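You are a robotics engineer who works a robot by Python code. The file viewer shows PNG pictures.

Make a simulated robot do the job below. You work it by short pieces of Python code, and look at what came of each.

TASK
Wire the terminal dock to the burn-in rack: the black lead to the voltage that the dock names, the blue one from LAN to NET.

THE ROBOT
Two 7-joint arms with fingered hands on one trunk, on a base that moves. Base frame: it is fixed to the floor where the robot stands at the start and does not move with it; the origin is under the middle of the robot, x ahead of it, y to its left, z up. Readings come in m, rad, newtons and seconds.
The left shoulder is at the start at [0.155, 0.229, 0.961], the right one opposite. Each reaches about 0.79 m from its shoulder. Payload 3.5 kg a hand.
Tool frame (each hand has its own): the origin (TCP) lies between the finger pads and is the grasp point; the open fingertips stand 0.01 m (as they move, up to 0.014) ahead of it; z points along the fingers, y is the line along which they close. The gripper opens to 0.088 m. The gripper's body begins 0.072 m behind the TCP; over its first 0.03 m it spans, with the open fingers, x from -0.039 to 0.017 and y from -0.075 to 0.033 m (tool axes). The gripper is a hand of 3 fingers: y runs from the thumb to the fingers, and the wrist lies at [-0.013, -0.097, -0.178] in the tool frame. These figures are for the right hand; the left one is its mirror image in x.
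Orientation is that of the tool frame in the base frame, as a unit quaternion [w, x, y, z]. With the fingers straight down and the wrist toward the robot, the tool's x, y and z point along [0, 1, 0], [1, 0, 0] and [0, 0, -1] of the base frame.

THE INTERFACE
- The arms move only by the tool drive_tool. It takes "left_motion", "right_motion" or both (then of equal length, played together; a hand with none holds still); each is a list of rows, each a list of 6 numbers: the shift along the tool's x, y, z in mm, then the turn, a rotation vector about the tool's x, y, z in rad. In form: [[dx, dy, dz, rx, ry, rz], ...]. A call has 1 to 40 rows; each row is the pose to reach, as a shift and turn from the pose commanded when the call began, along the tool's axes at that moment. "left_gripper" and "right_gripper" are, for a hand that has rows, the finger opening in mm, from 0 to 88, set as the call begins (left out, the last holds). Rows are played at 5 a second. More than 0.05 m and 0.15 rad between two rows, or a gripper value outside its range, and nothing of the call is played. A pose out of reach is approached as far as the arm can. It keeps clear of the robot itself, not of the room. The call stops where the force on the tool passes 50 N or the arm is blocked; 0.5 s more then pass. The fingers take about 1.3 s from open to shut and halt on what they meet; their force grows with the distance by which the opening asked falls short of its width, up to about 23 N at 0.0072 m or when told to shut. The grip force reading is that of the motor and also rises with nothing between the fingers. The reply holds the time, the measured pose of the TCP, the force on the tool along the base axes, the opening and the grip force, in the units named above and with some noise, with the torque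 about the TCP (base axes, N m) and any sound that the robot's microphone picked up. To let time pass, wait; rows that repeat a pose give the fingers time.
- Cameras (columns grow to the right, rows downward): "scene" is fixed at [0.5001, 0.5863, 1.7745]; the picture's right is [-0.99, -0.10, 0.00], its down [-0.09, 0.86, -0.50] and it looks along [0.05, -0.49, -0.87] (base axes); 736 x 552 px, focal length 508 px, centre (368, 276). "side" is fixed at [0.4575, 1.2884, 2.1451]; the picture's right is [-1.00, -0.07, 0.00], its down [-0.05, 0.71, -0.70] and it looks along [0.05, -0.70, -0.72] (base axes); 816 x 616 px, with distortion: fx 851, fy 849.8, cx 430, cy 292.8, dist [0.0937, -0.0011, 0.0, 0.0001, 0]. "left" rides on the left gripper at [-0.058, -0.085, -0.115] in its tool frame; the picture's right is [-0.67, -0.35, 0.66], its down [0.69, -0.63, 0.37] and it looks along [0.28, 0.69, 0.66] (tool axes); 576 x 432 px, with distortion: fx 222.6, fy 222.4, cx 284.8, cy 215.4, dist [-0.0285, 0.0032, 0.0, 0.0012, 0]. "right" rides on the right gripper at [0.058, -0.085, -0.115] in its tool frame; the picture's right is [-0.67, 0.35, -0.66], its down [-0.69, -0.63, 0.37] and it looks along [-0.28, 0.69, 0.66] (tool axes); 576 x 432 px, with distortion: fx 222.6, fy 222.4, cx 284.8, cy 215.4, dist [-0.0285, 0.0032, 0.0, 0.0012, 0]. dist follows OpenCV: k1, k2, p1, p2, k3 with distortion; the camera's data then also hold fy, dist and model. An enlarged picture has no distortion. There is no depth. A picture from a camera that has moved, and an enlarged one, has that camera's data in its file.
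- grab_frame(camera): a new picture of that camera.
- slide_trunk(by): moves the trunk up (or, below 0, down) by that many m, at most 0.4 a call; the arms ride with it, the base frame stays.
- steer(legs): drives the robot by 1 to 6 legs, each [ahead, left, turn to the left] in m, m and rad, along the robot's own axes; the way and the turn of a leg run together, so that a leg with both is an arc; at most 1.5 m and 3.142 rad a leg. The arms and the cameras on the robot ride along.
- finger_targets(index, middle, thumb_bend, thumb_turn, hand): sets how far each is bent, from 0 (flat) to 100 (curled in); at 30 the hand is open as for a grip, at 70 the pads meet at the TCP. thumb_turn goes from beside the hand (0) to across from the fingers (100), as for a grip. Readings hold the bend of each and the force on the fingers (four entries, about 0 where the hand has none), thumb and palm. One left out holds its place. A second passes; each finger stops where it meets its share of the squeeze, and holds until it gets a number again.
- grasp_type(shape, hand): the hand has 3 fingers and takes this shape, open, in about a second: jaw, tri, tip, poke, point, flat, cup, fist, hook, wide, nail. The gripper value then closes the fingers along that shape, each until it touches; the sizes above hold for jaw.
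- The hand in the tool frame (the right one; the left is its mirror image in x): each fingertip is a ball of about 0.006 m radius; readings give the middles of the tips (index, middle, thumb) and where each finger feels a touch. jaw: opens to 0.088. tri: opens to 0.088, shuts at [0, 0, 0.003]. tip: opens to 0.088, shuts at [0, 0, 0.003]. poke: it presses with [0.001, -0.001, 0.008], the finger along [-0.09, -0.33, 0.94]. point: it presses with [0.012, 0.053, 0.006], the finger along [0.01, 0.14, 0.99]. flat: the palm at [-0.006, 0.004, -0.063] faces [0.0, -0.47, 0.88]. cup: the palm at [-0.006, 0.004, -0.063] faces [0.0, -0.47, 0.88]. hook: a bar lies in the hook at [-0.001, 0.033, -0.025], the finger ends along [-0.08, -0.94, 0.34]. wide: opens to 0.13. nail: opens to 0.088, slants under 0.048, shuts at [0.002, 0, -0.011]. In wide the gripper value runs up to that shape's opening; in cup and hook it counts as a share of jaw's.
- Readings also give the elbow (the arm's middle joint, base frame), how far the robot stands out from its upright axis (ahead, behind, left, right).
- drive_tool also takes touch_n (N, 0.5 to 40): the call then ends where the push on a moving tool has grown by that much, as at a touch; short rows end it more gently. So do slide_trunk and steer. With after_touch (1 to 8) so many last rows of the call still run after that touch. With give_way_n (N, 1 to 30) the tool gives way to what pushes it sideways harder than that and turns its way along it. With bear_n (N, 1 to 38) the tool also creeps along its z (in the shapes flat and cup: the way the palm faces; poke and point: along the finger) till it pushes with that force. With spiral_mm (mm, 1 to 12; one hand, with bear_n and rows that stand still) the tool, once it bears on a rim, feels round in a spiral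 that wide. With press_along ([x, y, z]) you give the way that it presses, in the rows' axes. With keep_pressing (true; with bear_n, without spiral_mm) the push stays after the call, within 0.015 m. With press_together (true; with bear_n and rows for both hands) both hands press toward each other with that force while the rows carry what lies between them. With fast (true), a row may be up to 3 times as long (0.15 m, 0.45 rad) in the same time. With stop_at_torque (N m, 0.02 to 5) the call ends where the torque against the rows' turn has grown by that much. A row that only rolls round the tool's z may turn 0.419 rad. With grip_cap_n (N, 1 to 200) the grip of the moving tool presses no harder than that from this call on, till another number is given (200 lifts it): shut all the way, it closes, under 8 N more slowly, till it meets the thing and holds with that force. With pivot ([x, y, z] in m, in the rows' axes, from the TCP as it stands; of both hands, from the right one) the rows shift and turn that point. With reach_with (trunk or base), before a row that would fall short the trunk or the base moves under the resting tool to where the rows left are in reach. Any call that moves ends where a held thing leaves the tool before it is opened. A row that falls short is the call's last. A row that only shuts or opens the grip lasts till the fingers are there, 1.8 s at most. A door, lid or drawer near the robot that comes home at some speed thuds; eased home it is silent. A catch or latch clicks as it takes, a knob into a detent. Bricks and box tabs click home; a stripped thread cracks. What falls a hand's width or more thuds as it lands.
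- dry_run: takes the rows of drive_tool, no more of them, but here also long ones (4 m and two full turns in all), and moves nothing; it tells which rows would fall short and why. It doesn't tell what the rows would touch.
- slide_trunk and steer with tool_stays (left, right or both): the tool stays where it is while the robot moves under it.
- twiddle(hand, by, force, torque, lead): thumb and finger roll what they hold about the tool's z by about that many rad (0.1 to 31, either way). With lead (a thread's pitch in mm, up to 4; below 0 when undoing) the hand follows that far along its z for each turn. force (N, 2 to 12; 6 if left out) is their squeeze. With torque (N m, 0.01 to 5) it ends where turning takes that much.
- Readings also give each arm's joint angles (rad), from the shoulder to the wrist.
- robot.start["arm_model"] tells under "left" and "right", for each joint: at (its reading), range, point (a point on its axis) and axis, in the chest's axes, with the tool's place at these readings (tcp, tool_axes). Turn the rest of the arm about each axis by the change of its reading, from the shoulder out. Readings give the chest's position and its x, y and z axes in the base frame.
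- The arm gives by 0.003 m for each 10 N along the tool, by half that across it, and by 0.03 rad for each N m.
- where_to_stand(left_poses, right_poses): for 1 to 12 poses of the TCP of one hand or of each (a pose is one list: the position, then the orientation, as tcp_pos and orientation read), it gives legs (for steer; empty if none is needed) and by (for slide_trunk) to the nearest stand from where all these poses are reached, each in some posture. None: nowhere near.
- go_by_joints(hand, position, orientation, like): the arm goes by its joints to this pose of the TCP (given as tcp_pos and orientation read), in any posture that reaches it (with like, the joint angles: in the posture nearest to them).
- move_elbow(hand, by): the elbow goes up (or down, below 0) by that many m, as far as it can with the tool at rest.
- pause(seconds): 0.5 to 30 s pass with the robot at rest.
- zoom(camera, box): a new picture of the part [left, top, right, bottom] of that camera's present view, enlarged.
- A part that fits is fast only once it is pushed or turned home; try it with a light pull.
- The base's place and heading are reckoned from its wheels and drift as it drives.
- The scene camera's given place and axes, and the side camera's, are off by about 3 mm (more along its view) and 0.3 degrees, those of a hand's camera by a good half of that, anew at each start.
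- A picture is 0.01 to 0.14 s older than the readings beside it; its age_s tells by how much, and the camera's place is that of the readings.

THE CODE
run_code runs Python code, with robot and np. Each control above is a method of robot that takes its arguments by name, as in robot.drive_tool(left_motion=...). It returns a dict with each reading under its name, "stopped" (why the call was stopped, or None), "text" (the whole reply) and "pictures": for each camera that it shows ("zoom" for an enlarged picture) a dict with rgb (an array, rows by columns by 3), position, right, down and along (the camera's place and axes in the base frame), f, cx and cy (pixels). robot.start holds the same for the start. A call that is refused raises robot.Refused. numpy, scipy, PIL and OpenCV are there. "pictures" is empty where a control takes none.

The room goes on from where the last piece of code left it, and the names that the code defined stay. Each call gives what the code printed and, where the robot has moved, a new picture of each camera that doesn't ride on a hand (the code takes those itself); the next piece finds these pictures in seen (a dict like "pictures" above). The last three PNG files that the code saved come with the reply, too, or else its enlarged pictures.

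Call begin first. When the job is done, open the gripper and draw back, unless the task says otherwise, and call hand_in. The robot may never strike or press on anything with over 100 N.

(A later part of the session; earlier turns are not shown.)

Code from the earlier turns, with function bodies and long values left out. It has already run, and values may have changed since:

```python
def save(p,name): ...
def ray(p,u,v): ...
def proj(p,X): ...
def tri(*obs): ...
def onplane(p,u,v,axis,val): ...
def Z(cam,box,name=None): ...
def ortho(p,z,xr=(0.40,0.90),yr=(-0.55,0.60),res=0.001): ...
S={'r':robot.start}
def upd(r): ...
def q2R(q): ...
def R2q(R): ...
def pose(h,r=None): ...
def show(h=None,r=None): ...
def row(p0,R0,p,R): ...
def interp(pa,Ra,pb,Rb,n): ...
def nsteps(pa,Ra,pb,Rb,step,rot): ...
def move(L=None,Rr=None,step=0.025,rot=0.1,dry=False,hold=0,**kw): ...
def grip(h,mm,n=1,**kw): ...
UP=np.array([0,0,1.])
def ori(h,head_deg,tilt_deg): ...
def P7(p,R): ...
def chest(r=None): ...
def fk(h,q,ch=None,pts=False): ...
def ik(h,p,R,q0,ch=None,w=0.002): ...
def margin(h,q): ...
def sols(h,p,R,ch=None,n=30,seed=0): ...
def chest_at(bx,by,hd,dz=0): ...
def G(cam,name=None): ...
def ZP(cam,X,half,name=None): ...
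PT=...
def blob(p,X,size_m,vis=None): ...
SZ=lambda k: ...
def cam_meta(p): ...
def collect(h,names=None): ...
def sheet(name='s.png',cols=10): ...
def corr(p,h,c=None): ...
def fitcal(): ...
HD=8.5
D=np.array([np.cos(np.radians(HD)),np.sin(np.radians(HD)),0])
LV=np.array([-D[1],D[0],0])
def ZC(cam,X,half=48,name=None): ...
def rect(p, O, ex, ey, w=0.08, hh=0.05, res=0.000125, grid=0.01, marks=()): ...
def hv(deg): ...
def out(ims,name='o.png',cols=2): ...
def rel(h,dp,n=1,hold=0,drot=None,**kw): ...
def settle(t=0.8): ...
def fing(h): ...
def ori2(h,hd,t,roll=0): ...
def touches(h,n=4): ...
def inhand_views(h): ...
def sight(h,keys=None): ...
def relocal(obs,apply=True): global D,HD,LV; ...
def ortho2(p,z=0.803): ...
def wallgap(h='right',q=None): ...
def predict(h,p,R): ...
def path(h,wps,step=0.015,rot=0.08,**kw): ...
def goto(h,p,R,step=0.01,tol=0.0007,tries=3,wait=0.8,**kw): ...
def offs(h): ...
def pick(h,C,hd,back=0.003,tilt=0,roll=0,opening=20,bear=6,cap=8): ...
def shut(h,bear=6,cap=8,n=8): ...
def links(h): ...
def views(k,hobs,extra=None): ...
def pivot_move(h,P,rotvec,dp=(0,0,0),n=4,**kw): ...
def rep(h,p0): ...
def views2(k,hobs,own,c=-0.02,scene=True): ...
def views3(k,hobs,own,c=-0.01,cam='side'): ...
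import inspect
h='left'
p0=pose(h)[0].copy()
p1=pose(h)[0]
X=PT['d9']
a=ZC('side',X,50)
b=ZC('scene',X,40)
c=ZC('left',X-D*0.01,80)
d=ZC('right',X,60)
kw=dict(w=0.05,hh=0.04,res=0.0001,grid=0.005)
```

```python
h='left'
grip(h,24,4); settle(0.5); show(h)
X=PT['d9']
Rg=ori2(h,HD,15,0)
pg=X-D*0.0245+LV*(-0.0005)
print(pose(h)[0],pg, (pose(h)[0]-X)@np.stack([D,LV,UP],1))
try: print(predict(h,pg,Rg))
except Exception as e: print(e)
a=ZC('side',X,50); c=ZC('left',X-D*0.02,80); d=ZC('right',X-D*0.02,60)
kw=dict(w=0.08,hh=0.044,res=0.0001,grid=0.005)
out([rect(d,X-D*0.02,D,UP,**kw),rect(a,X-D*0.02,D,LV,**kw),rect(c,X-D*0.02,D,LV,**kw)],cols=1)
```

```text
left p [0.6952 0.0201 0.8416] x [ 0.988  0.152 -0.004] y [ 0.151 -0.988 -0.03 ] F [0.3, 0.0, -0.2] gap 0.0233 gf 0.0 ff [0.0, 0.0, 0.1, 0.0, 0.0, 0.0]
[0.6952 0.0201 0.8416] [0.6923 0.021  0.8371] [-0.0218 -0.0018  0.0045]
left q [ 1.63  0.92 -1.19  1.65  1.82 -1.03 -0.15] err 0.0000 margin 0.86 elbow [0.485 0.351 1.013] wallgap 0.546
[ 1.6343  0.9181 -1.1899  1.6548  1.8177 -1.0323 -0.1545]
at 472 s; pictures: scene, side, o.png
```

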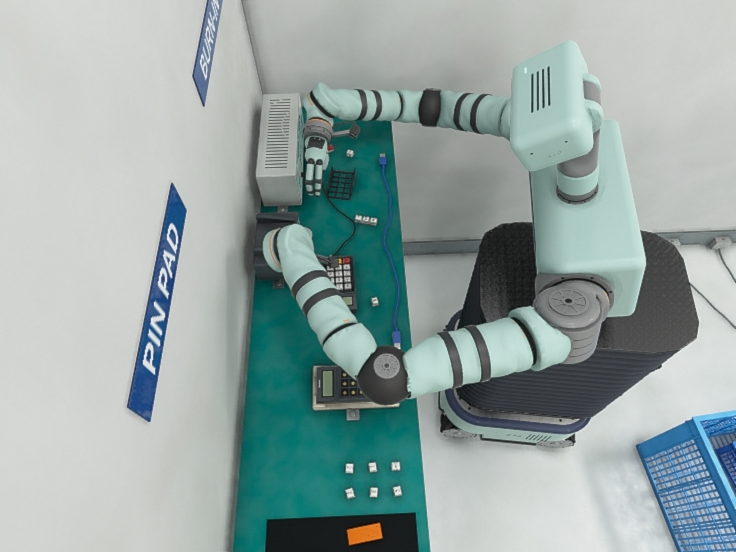

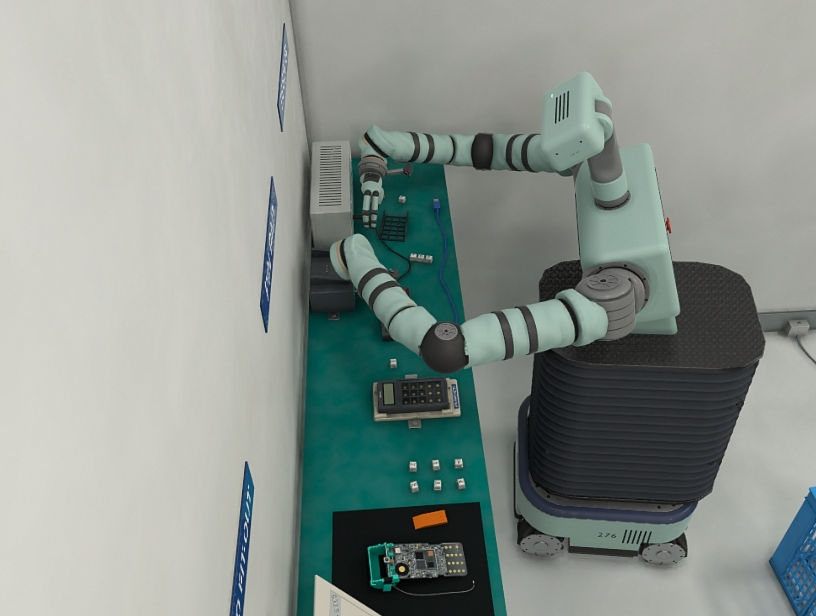

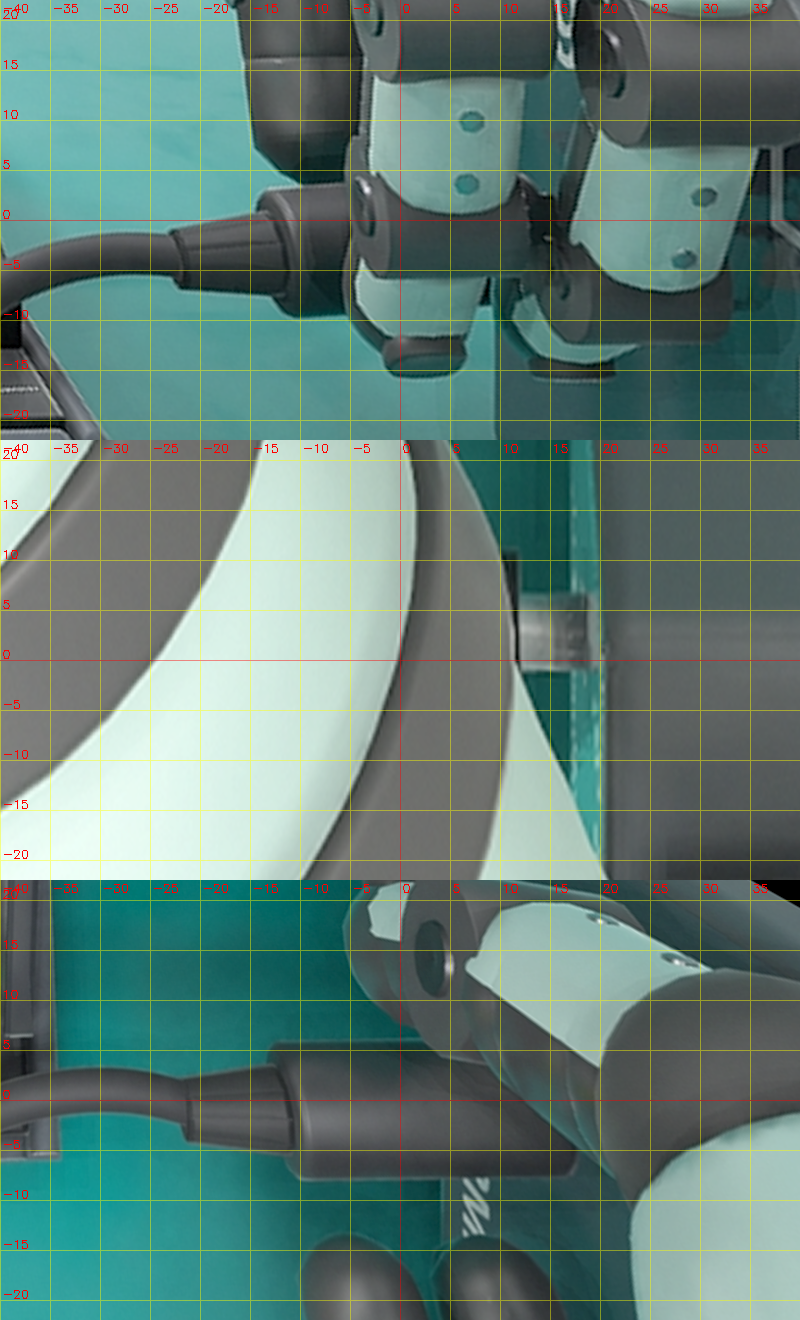

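```python
h='left'
X=PT['d9']
Rg=ori2(h,HD,15,0)
pg=X-D*0.0245+LV*(-0.0015)+UP*0.0003
goto(h,pg,Rg,step=0.004,touch_n=4)
show(h); print((pose(h)[0]-X)@np.stack([D,LV,UP],1))
kw=dict(w=0.08,hh=0.044,res=0.0001,grid=0.005)
c0=ZC('left',X-D*0.02,80); d0=ZC('right',X-D*0.02,60)
grip(h,0,3,grip_cap_n=12); settle(0.5); show(h); fing(h); offs(h)
c=ZC('left',X-D*0.02,80); d=ZC('right',X-D*0.02,60)
out([rect(d0,X-D*0.02,D,UP,**kw),rect(d,X-D*0.02,D,UP,**kw),rect(c0,X-D*0.02,D,LV,**kw),rect(c,X-D*0.02,D,LV,**kw)],cols=2)
```

```text
left p [0.6945 0.0195 0.8381] x [0.956 0.137 0.259] y [ 0.144 -0.99  -0.005] F [1.2, -0.1, -0.2] gap 0.0233 gf 0.1 ff [0.0, 0.1, 0.0, 0.0, 0.0, 0.0]
[-0.0226 -0.0023  0.001 ]
left p [0.6945 0.0196 0.8383] x [0.956 0.137 0.261] y [ 0.144 -0.99  -0.005] F [1.6, 0.2, 0.9] gap 0.0058 gf 12.3 ff [7.1, 4.0, 0.0, 0.1, 11.5, 0.1]
  tips [[-0.0059, 0.008, 0.0031], [0.0091, 0.0076, 0.003], [-0.0005, -0.0112, 0.0023]] gap 0.0058 gf 12.3 ff [7.1, 4.0, 0.0, 0.1, 11.5, 0.1] meanF [0.08, 0.18, 0.41]
   [[-0.1, -2.9, -0.5], [-0.7, -2.8, 0.3], [0.2, 3.9, 1.1]] gf 12.3 [7.1, 4.0, 0.0, 0.1, 11.5, 0.1]
at 479 s; pictures: scene, side, o.png
```

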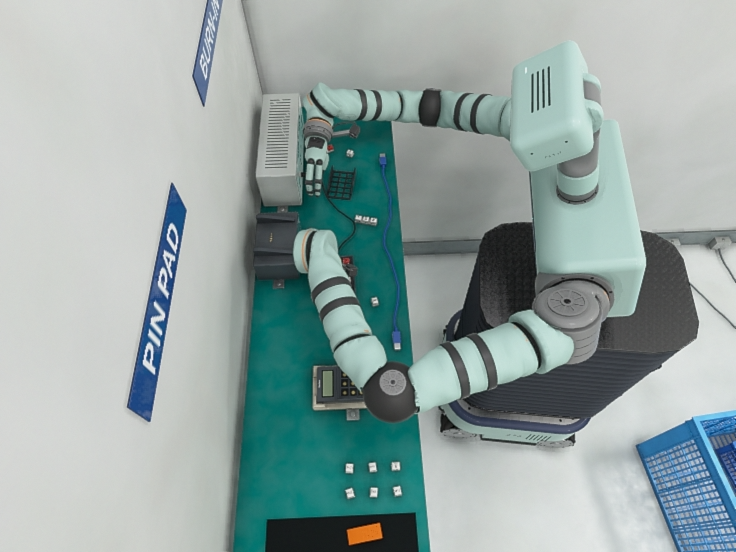

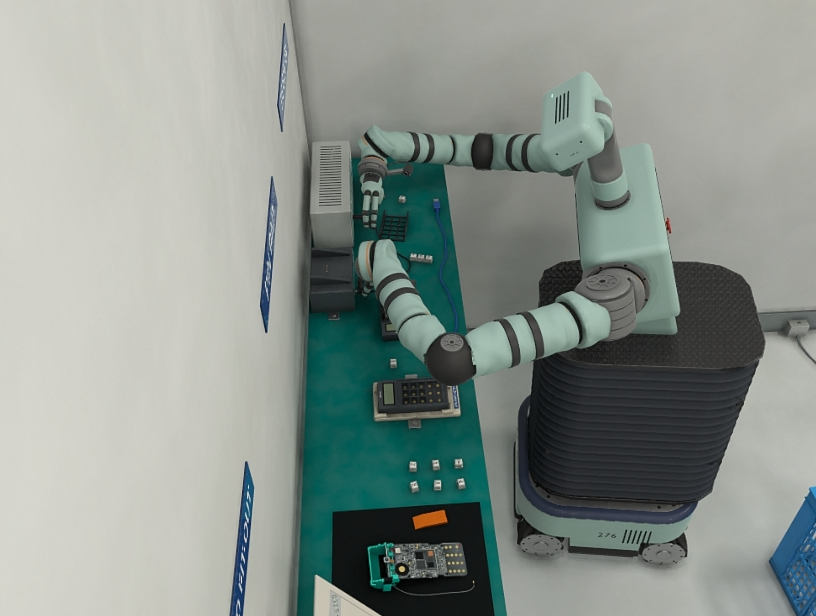

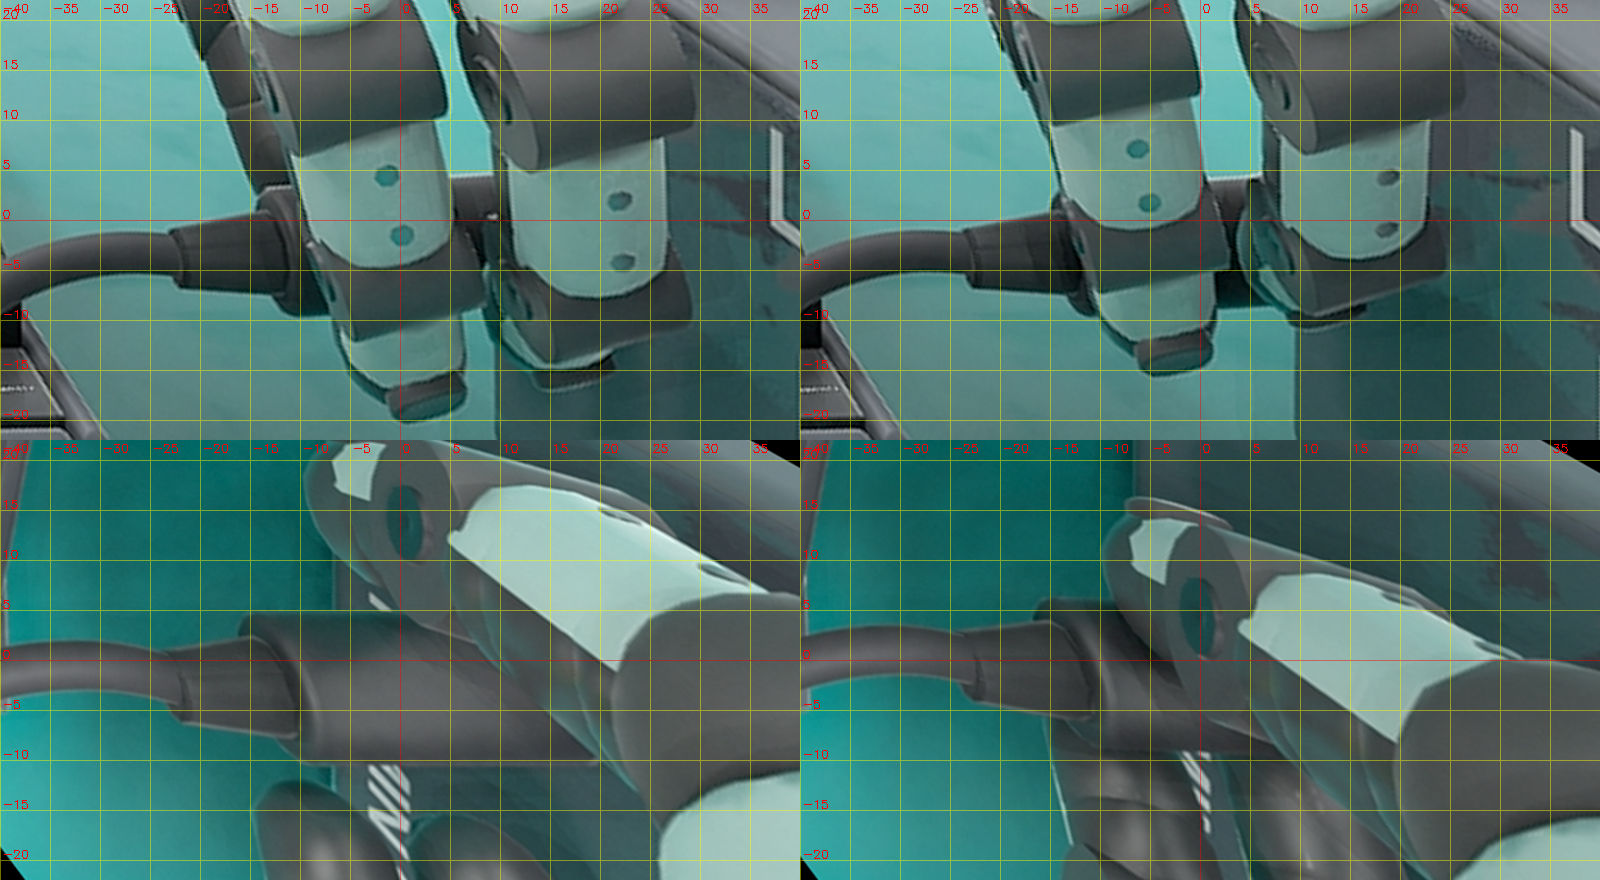

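```python
h='left'
grip(h,22,3)
for i in range(3):
    e=(X-D*0.025-LV*0.002+UP*0.0002)-pose(h)[0]
    if np.linalg.norm(e)<0.0007: break
    rel(h,e,2); settle(0.6)
    print((pose(h)[0]-X)@np.stack([D,LV,UP],1))
grip(h,0,3,grip_cap_n=12); settle(0.5); show(h); fing(h); offs(h); print((pose(h)[0]-X)@np.stack([D,LV,UP],1))
c=ZC('left',X-D*0.02,80); d=ZC('right',X-D*0.02,60); a=ZC('side',X,50)
out([rect(d,X-D*0.02,D,UP,**kw),rect(c,X-D*0.02,D,LV,**kw),rect(a,X-D*0.02,D,LV,**kw)],cols=1)
```

```text
[-0.0255 -0.002   0.0017]
[-0.0256 -0.0021  0.0004]
left p [0.6916 0.0196 0.8375] x [0.956 0.137 0.261] y [ 0.144 -0.99  -0.005] F [0.6, 1.2, -0.4] gap 0.004 gf 11.8 ff [8.2, 3.6, 0.0, 0.1, 12.6, 0.0]
  tips [[-0.0064, 0.0069, 0.0032], [0.0085, 0.0087, 0.0032], [0.0003, -0.0112, 0.0037]] gap 0.004 gf 11.8 ff [8.2, 3.6, 0.0, 0.1, 12.6, 0.0] meanF [-0.36, 0.66, 0.25]
   [[1.3, -3.8, -1.1], [0.6, -3.7, 1.9], [-1.0, 4.0, -1.2]] gf 11.8 [8.2, 3.6, 0.0, 0.1, 12.6, 0.0]
[-0.0254 -0.0018  0.0004]
at 486 s; pictures: scene, side, o.png
```

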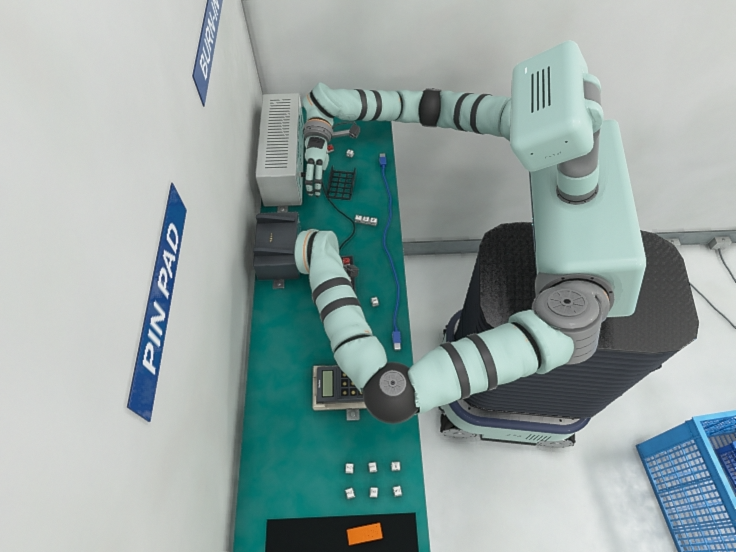

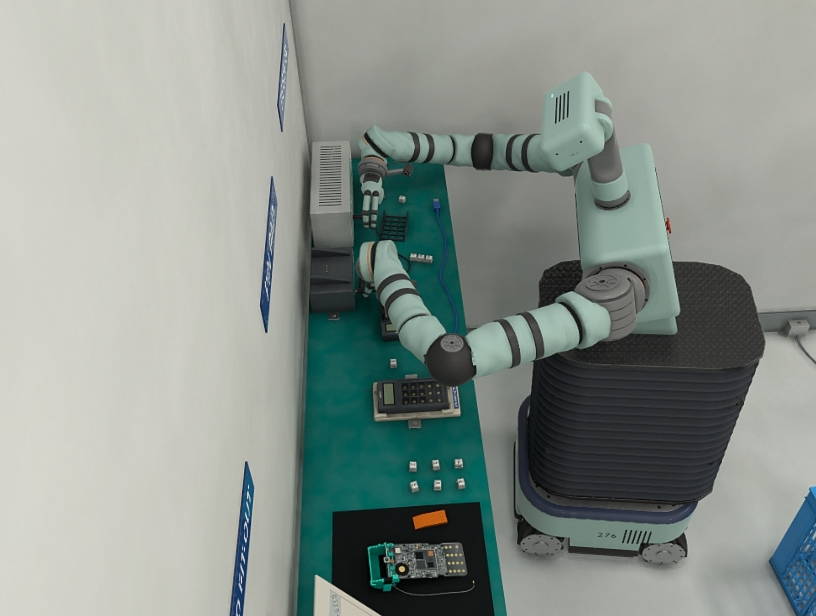

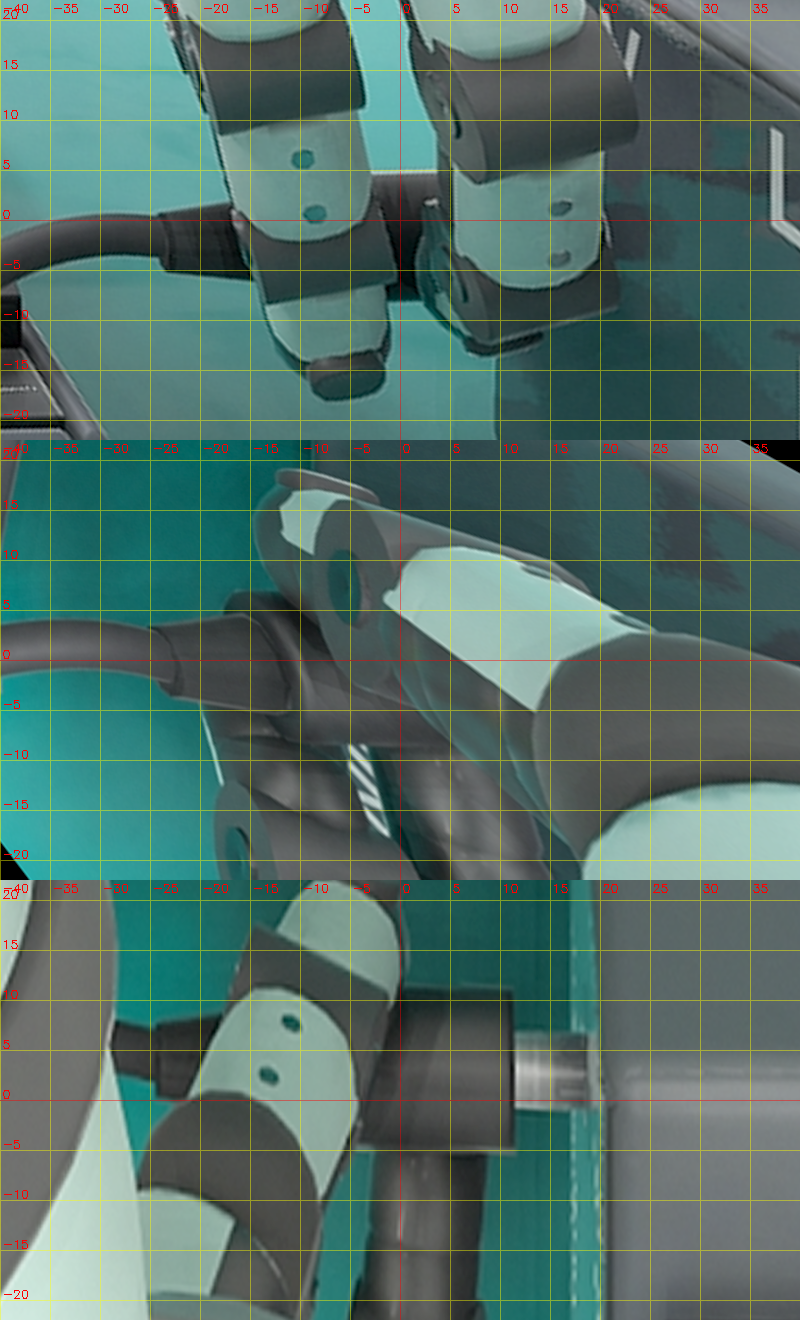

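```python
h='left'
grip(h,0,1,grip_cap_n=200); offs(h)
ff=S['r'][h+'_finger forces']
if ff[0]>3 and ff[1]>2 and ff[4]>6:
    r=rel(h,D*0.012,4,touch_n=22)
    print([l for l in r['text'].split('\n') if 'heard' in l or 'sound' in l])
    show(h); fing(h); offs(h); print((pose(h)[0]-X)@np.stack([D,LV,UP],1))
c=ZC('left',X-D*0.02,80); d=ZC('right',X-D*0.02,60); a=ZC('side',X,50)
out([rect(d,X-D*0.02,D,UP,**kw),rect(c,X-D*0.02,D,LV,**kw),rect(a,X-D*0.02,D,LV,**kw)],cols=1)
```

```text
[[0.6, -1.8, -1.5], [-1.0, -4.4, -0.7], [-0.5, 3.2, 0.3]] gf 23.1 [15.1, 7.7, 0.1, 0.0, 23.5, 0.0]
[]
left p [0.6988 0.0193 0.8377] x [0.957 0.131 0.257] y [ 0.138 -0.99  -0.006] F [-16.1, -2.6, -0.2] gap 0.0032 gf 23.2 ff [16.2, 7.0, 0.0, 0.0, 23.5, 0.0]
  tips [[-0.005, 0.0081, 0.0045], [0.0091, 0.009, 0.0034], [-0.0043, -0.0095, 0.0022]] gap 0.0032 gf 23.2 ff [16.2, 7.0, 0.0, 0.0, 23.5, 0.0] meanF None
   [[-1.1, -2.0, -2.4], [-0.8, -3.5, -0.6], [1.5, 3.2, 0.1]] gf 23.2 [16.2, 7.0, 0.0, 0.0, 23.5, 0.0]
[-0.0184 -0.0032  0.0006]
at 488 s; pictures: scene, side, o.png
```

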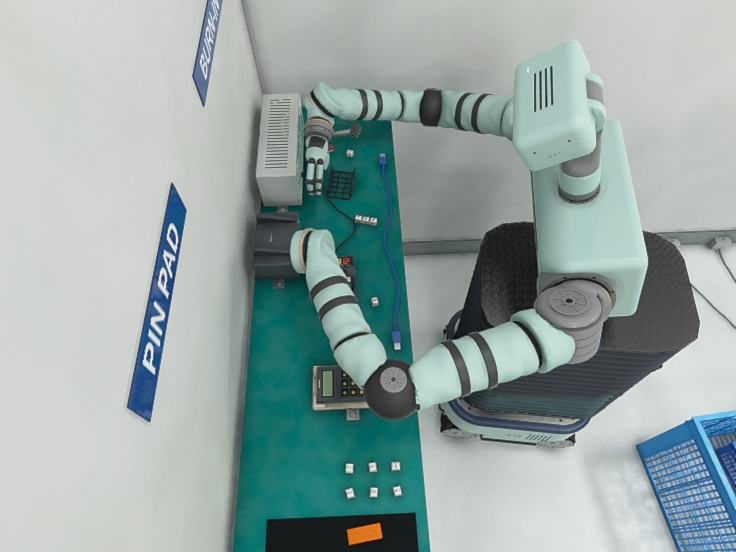

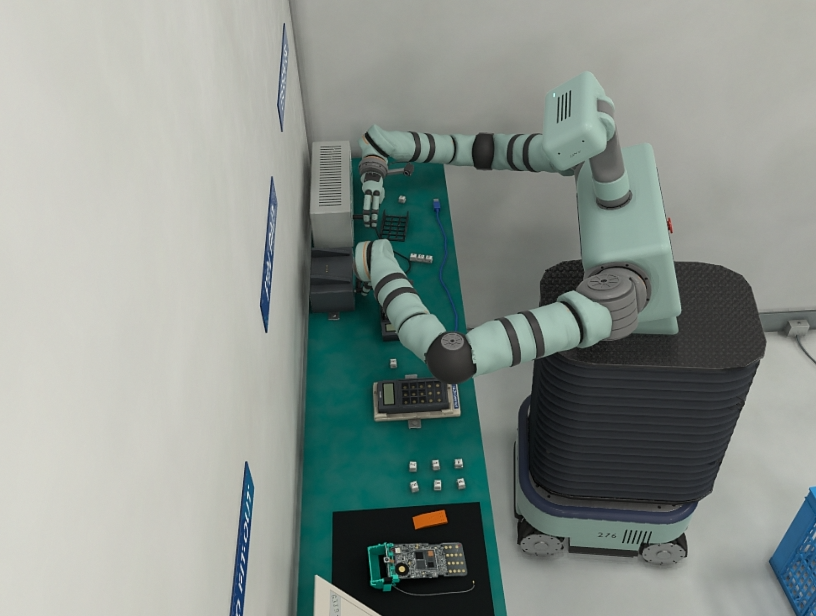

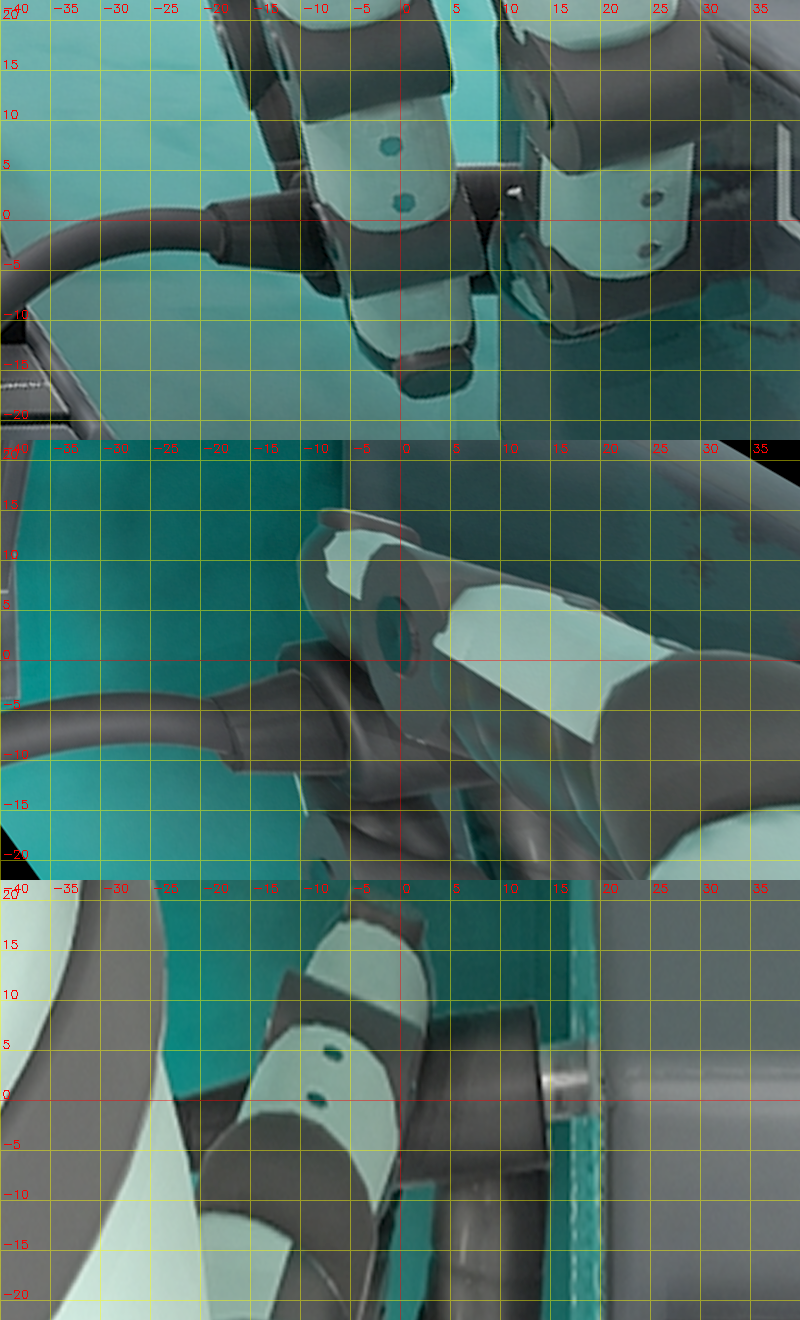

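```python
h='left'
def heard(r): return [l for l in r['text'].split('\n') if 'heard' in l or 'sound' in l]
def loc(h,X): return np.round((pose(h)[0]-X)@np.stack([D,LV,UP],1)*1000,1)
def Fl(h): return np.round(np.array(S['r'][h+'_ft_force'])@np.stack([D,LV,UP],1),1)
r=rel(h,LV*0.0032,3,drot=UP*np.radians(-2)); print(heard(r),loc(h,X),Fl(h)); fing(h); offs(h)
c=ZC('left',X-D*0.02,80); d=ZC('right',X-D*0.02,60); a=ZC('side',X,50)
out([rect(d,X-D*0.02,D,UP,**kw),rect(c,X-D*0.02,D,LV,**kw),rect(a,X-D*0.02,D,LV,**kw)],cols=1)
```

```text
['heard: snap'] [-16.2  -0.9   0.6] [-10.2  -2.7  -0.3]
  tips [[-0.005, 0.0081, 0.0045], [0.0092, 0.0093, 0.0032], [-0.0015, -0.0085, 0.002]] gap 0.0032 gf 23.2 ff [16.6, 9.7, 0.0, 0.1, 22.9, 0.0] meanF None
   [[-0.6, -2.4, -2.5], [-0.3, -3.7, -0.6], [0.9, 2.9, 0.8]] gf 23.2 [16.6, 9.7, 0.0, 0.1, 22.9, 0.0]
at 489 s; pictures: scene, side, o.png
```

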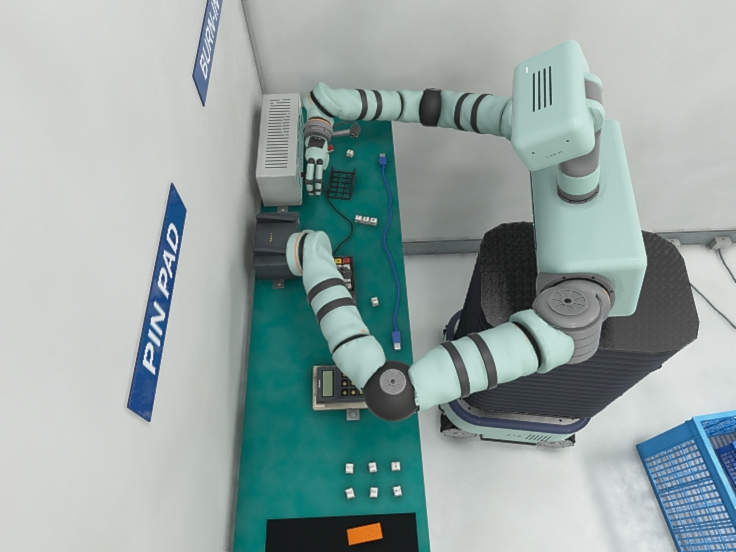

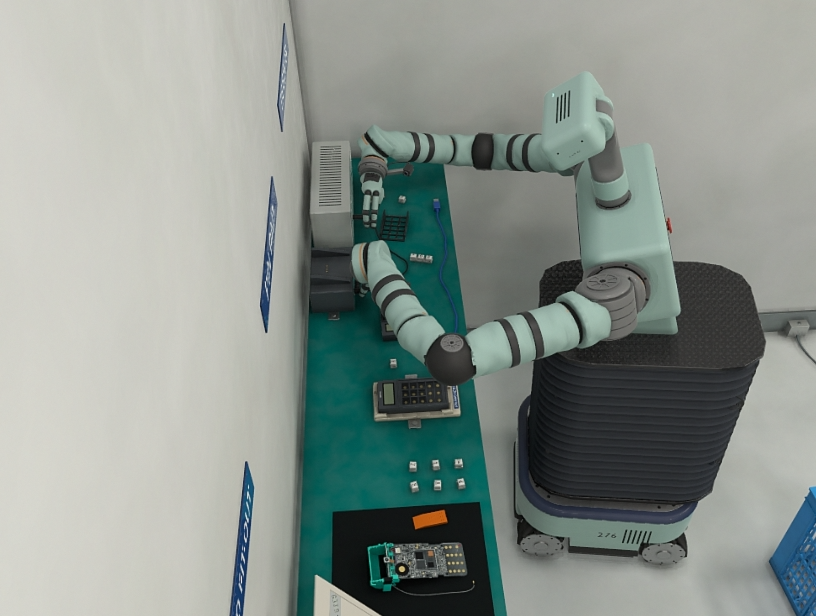

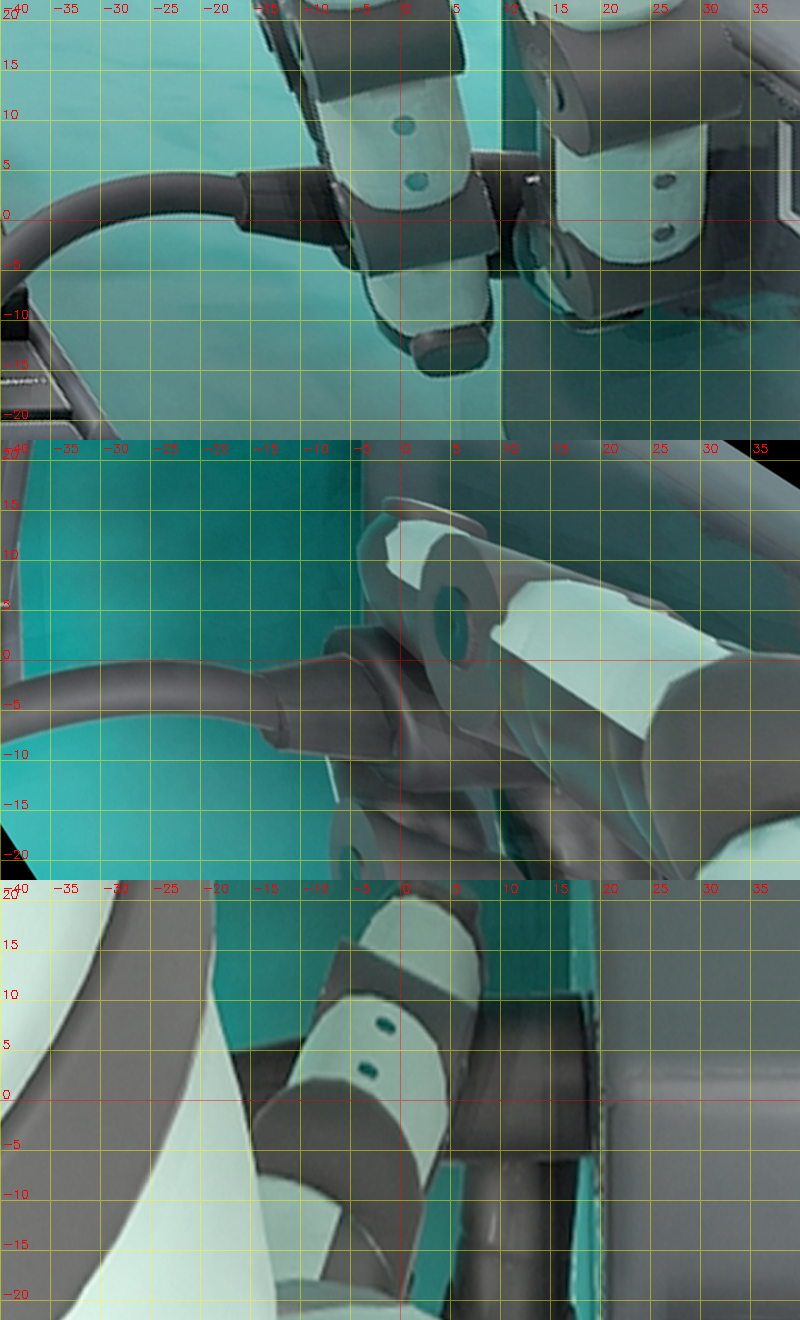

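```python
h='left'
r=rel(h,-D*0.003-UP*0.0012-LV*0.0005,2,hold=2,grip_cap_n=12); print(heard(r),loc(h,X),Fl(h))
for i in range(4):
    r=rel(h,-D*0.001,1,hold=2); print(heard(r),loc(h,X),Fl(h))
    if Fl(h)[0]>1.8: break
a0=ZC('side',X,50)
grip(h,24,4); rel(h,-D*0.004+UP*0.04,4); settle(0.6); show(h)
c=ZC('left',X-D*0.02,80); d=ZC('right',X-D*0.02,60); a=ZC('side',X,50)
out([rect(a0,X-D*0.02,D,LV,**kw),rect(d,X-D*0.02,D,UP,**kw),rect(c,X-D*0.02,D,LV,**kw),rect(a,X-D*0.02,D,LV,**kw)],cols=2)
```

```text
[] [-18.4  -0.   -1. ] [-5.4 -1.2 -0.1]
[] [-18.9  -0.1  -1.1] [-2.4 -0.7  0.3]
[] [-17.9   0.3  -0.2] [ 1.2 -1.6  0.5]
[] [-18.3   0.5  -0.7] [ 4.3 -2.5  1.5]
left p [0.691  0.0225 0.8756] x [0.96  0.109 0.256] y [ 0.113 -0.994 -0.003] F [-0.2, 0.6, 0.6] gap 0.0228 gf 0.0 ff [0.1, 0.0, 0.0, 0.0, 0.1, 0.0]
at 497 s; pictures: scene, side, o.png
```

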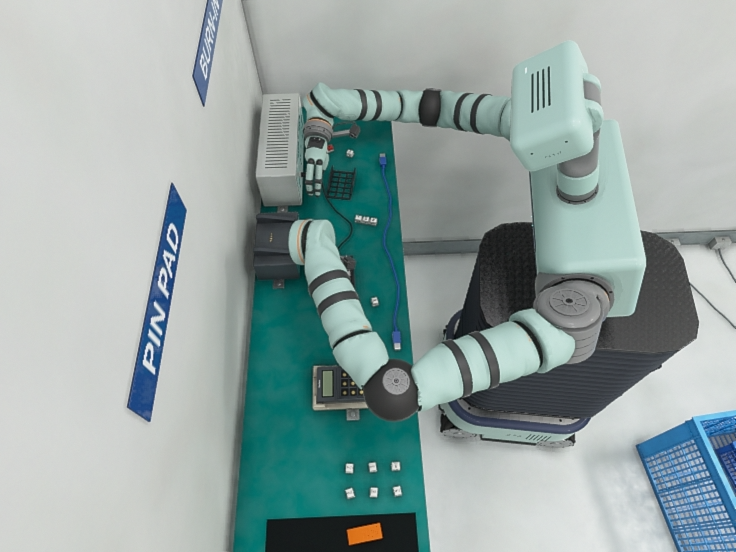

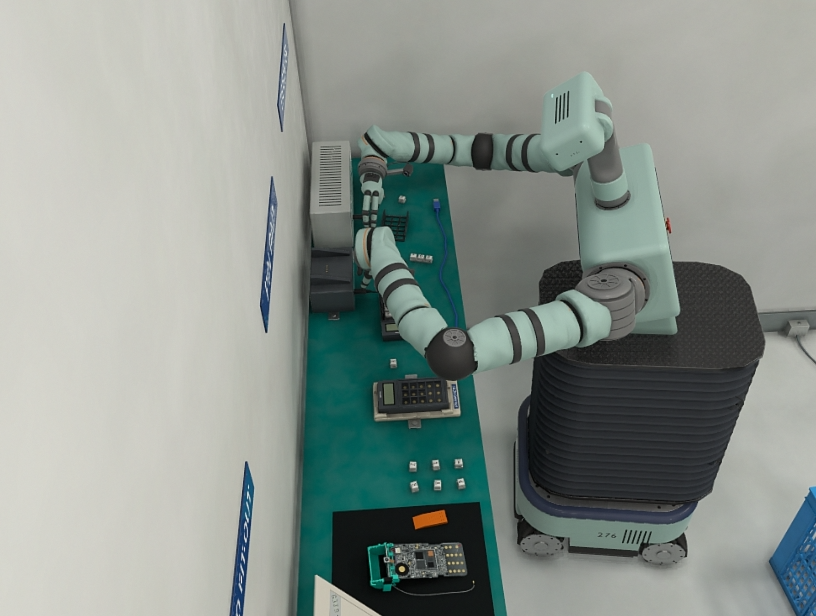

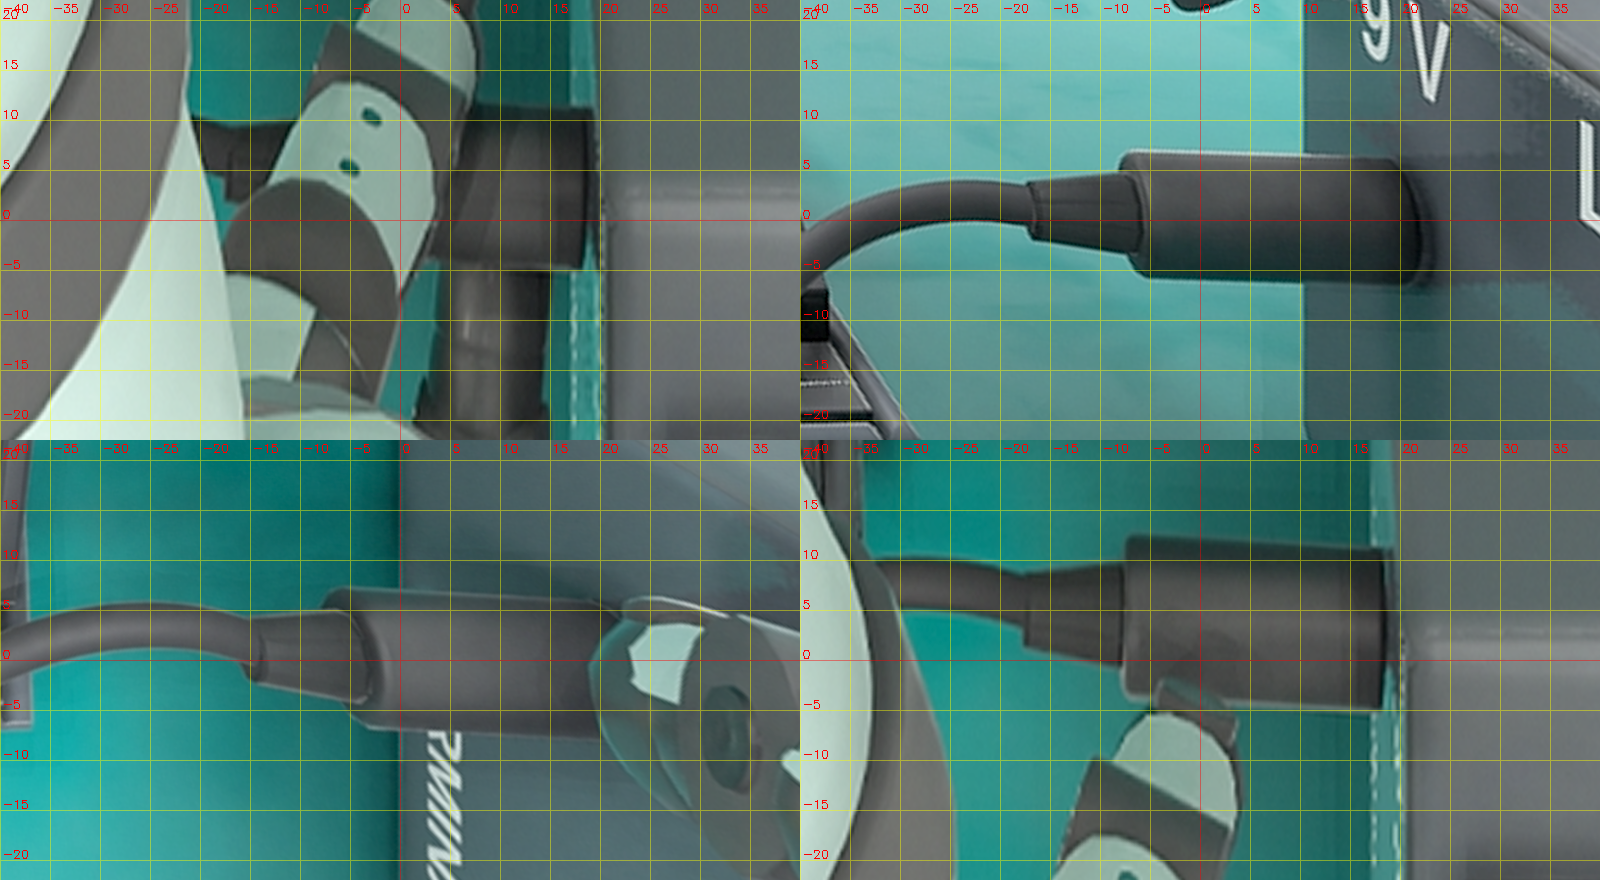

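```python
rel('left',UP*0.07-D*0.03,4); settle(0.8); show('left'); show('right')
XL=PT['dLAN']
a=ZC('right',XL,70); b=ZC('left',XL,50)
kw2=dict(w=0.1,hh=0.07,res=0.000125,grid=0.01)
out([rect(a,XL,-LV,UP,**kw2),rect(b,XL,-LV,UP,**kw2)],cols=2)
G('left','l.png'); G('right','r.png')
print(PT)
```

```text
left p [0.6634 0.0175 0.946 ] x [0.96  0.109 0.256] y [ 0.113 -0.994 -0.003] F [-0.1, -0.4, -0.3] gap 0.0228 gf 0.0 ff [0.1, 0.0, 0.0, 0.0, 0.0, 0.1]
right p [ 0.6901 -0.1087  0.9124] x [-1.     0.029  0.002] y [0.024 0.768 0.64 ] F [-0.5, 0.0, 0.1] gap 0.0044 gf 0.0 ff [0.0, 0.0, 0.1, 0.0, 0.0, 0.0]
{'r5': array([ 0.7469, -0.1811,  0.8366]), 'r9': array([ 0.7523, -0.2176,  0.8364]), 'r12': array([ 0.7576, -0.2541,  0.8363]), 'd9': array([0.7165, 0.0251, 0.8371]), 'dLAN': array([ 0.7229, -0.0183,  0.8369]), 'dCOM': array([ 0.7292, -0.0617,  0.8369]), 'rNET': array([ 0.7771, -0.3853,  0.8361]), 'rMOD': array([ 0.7711, -0.3441,  0.8361])}
at 499 s; pictures: scene, side, o.png, l.png, r.png
```

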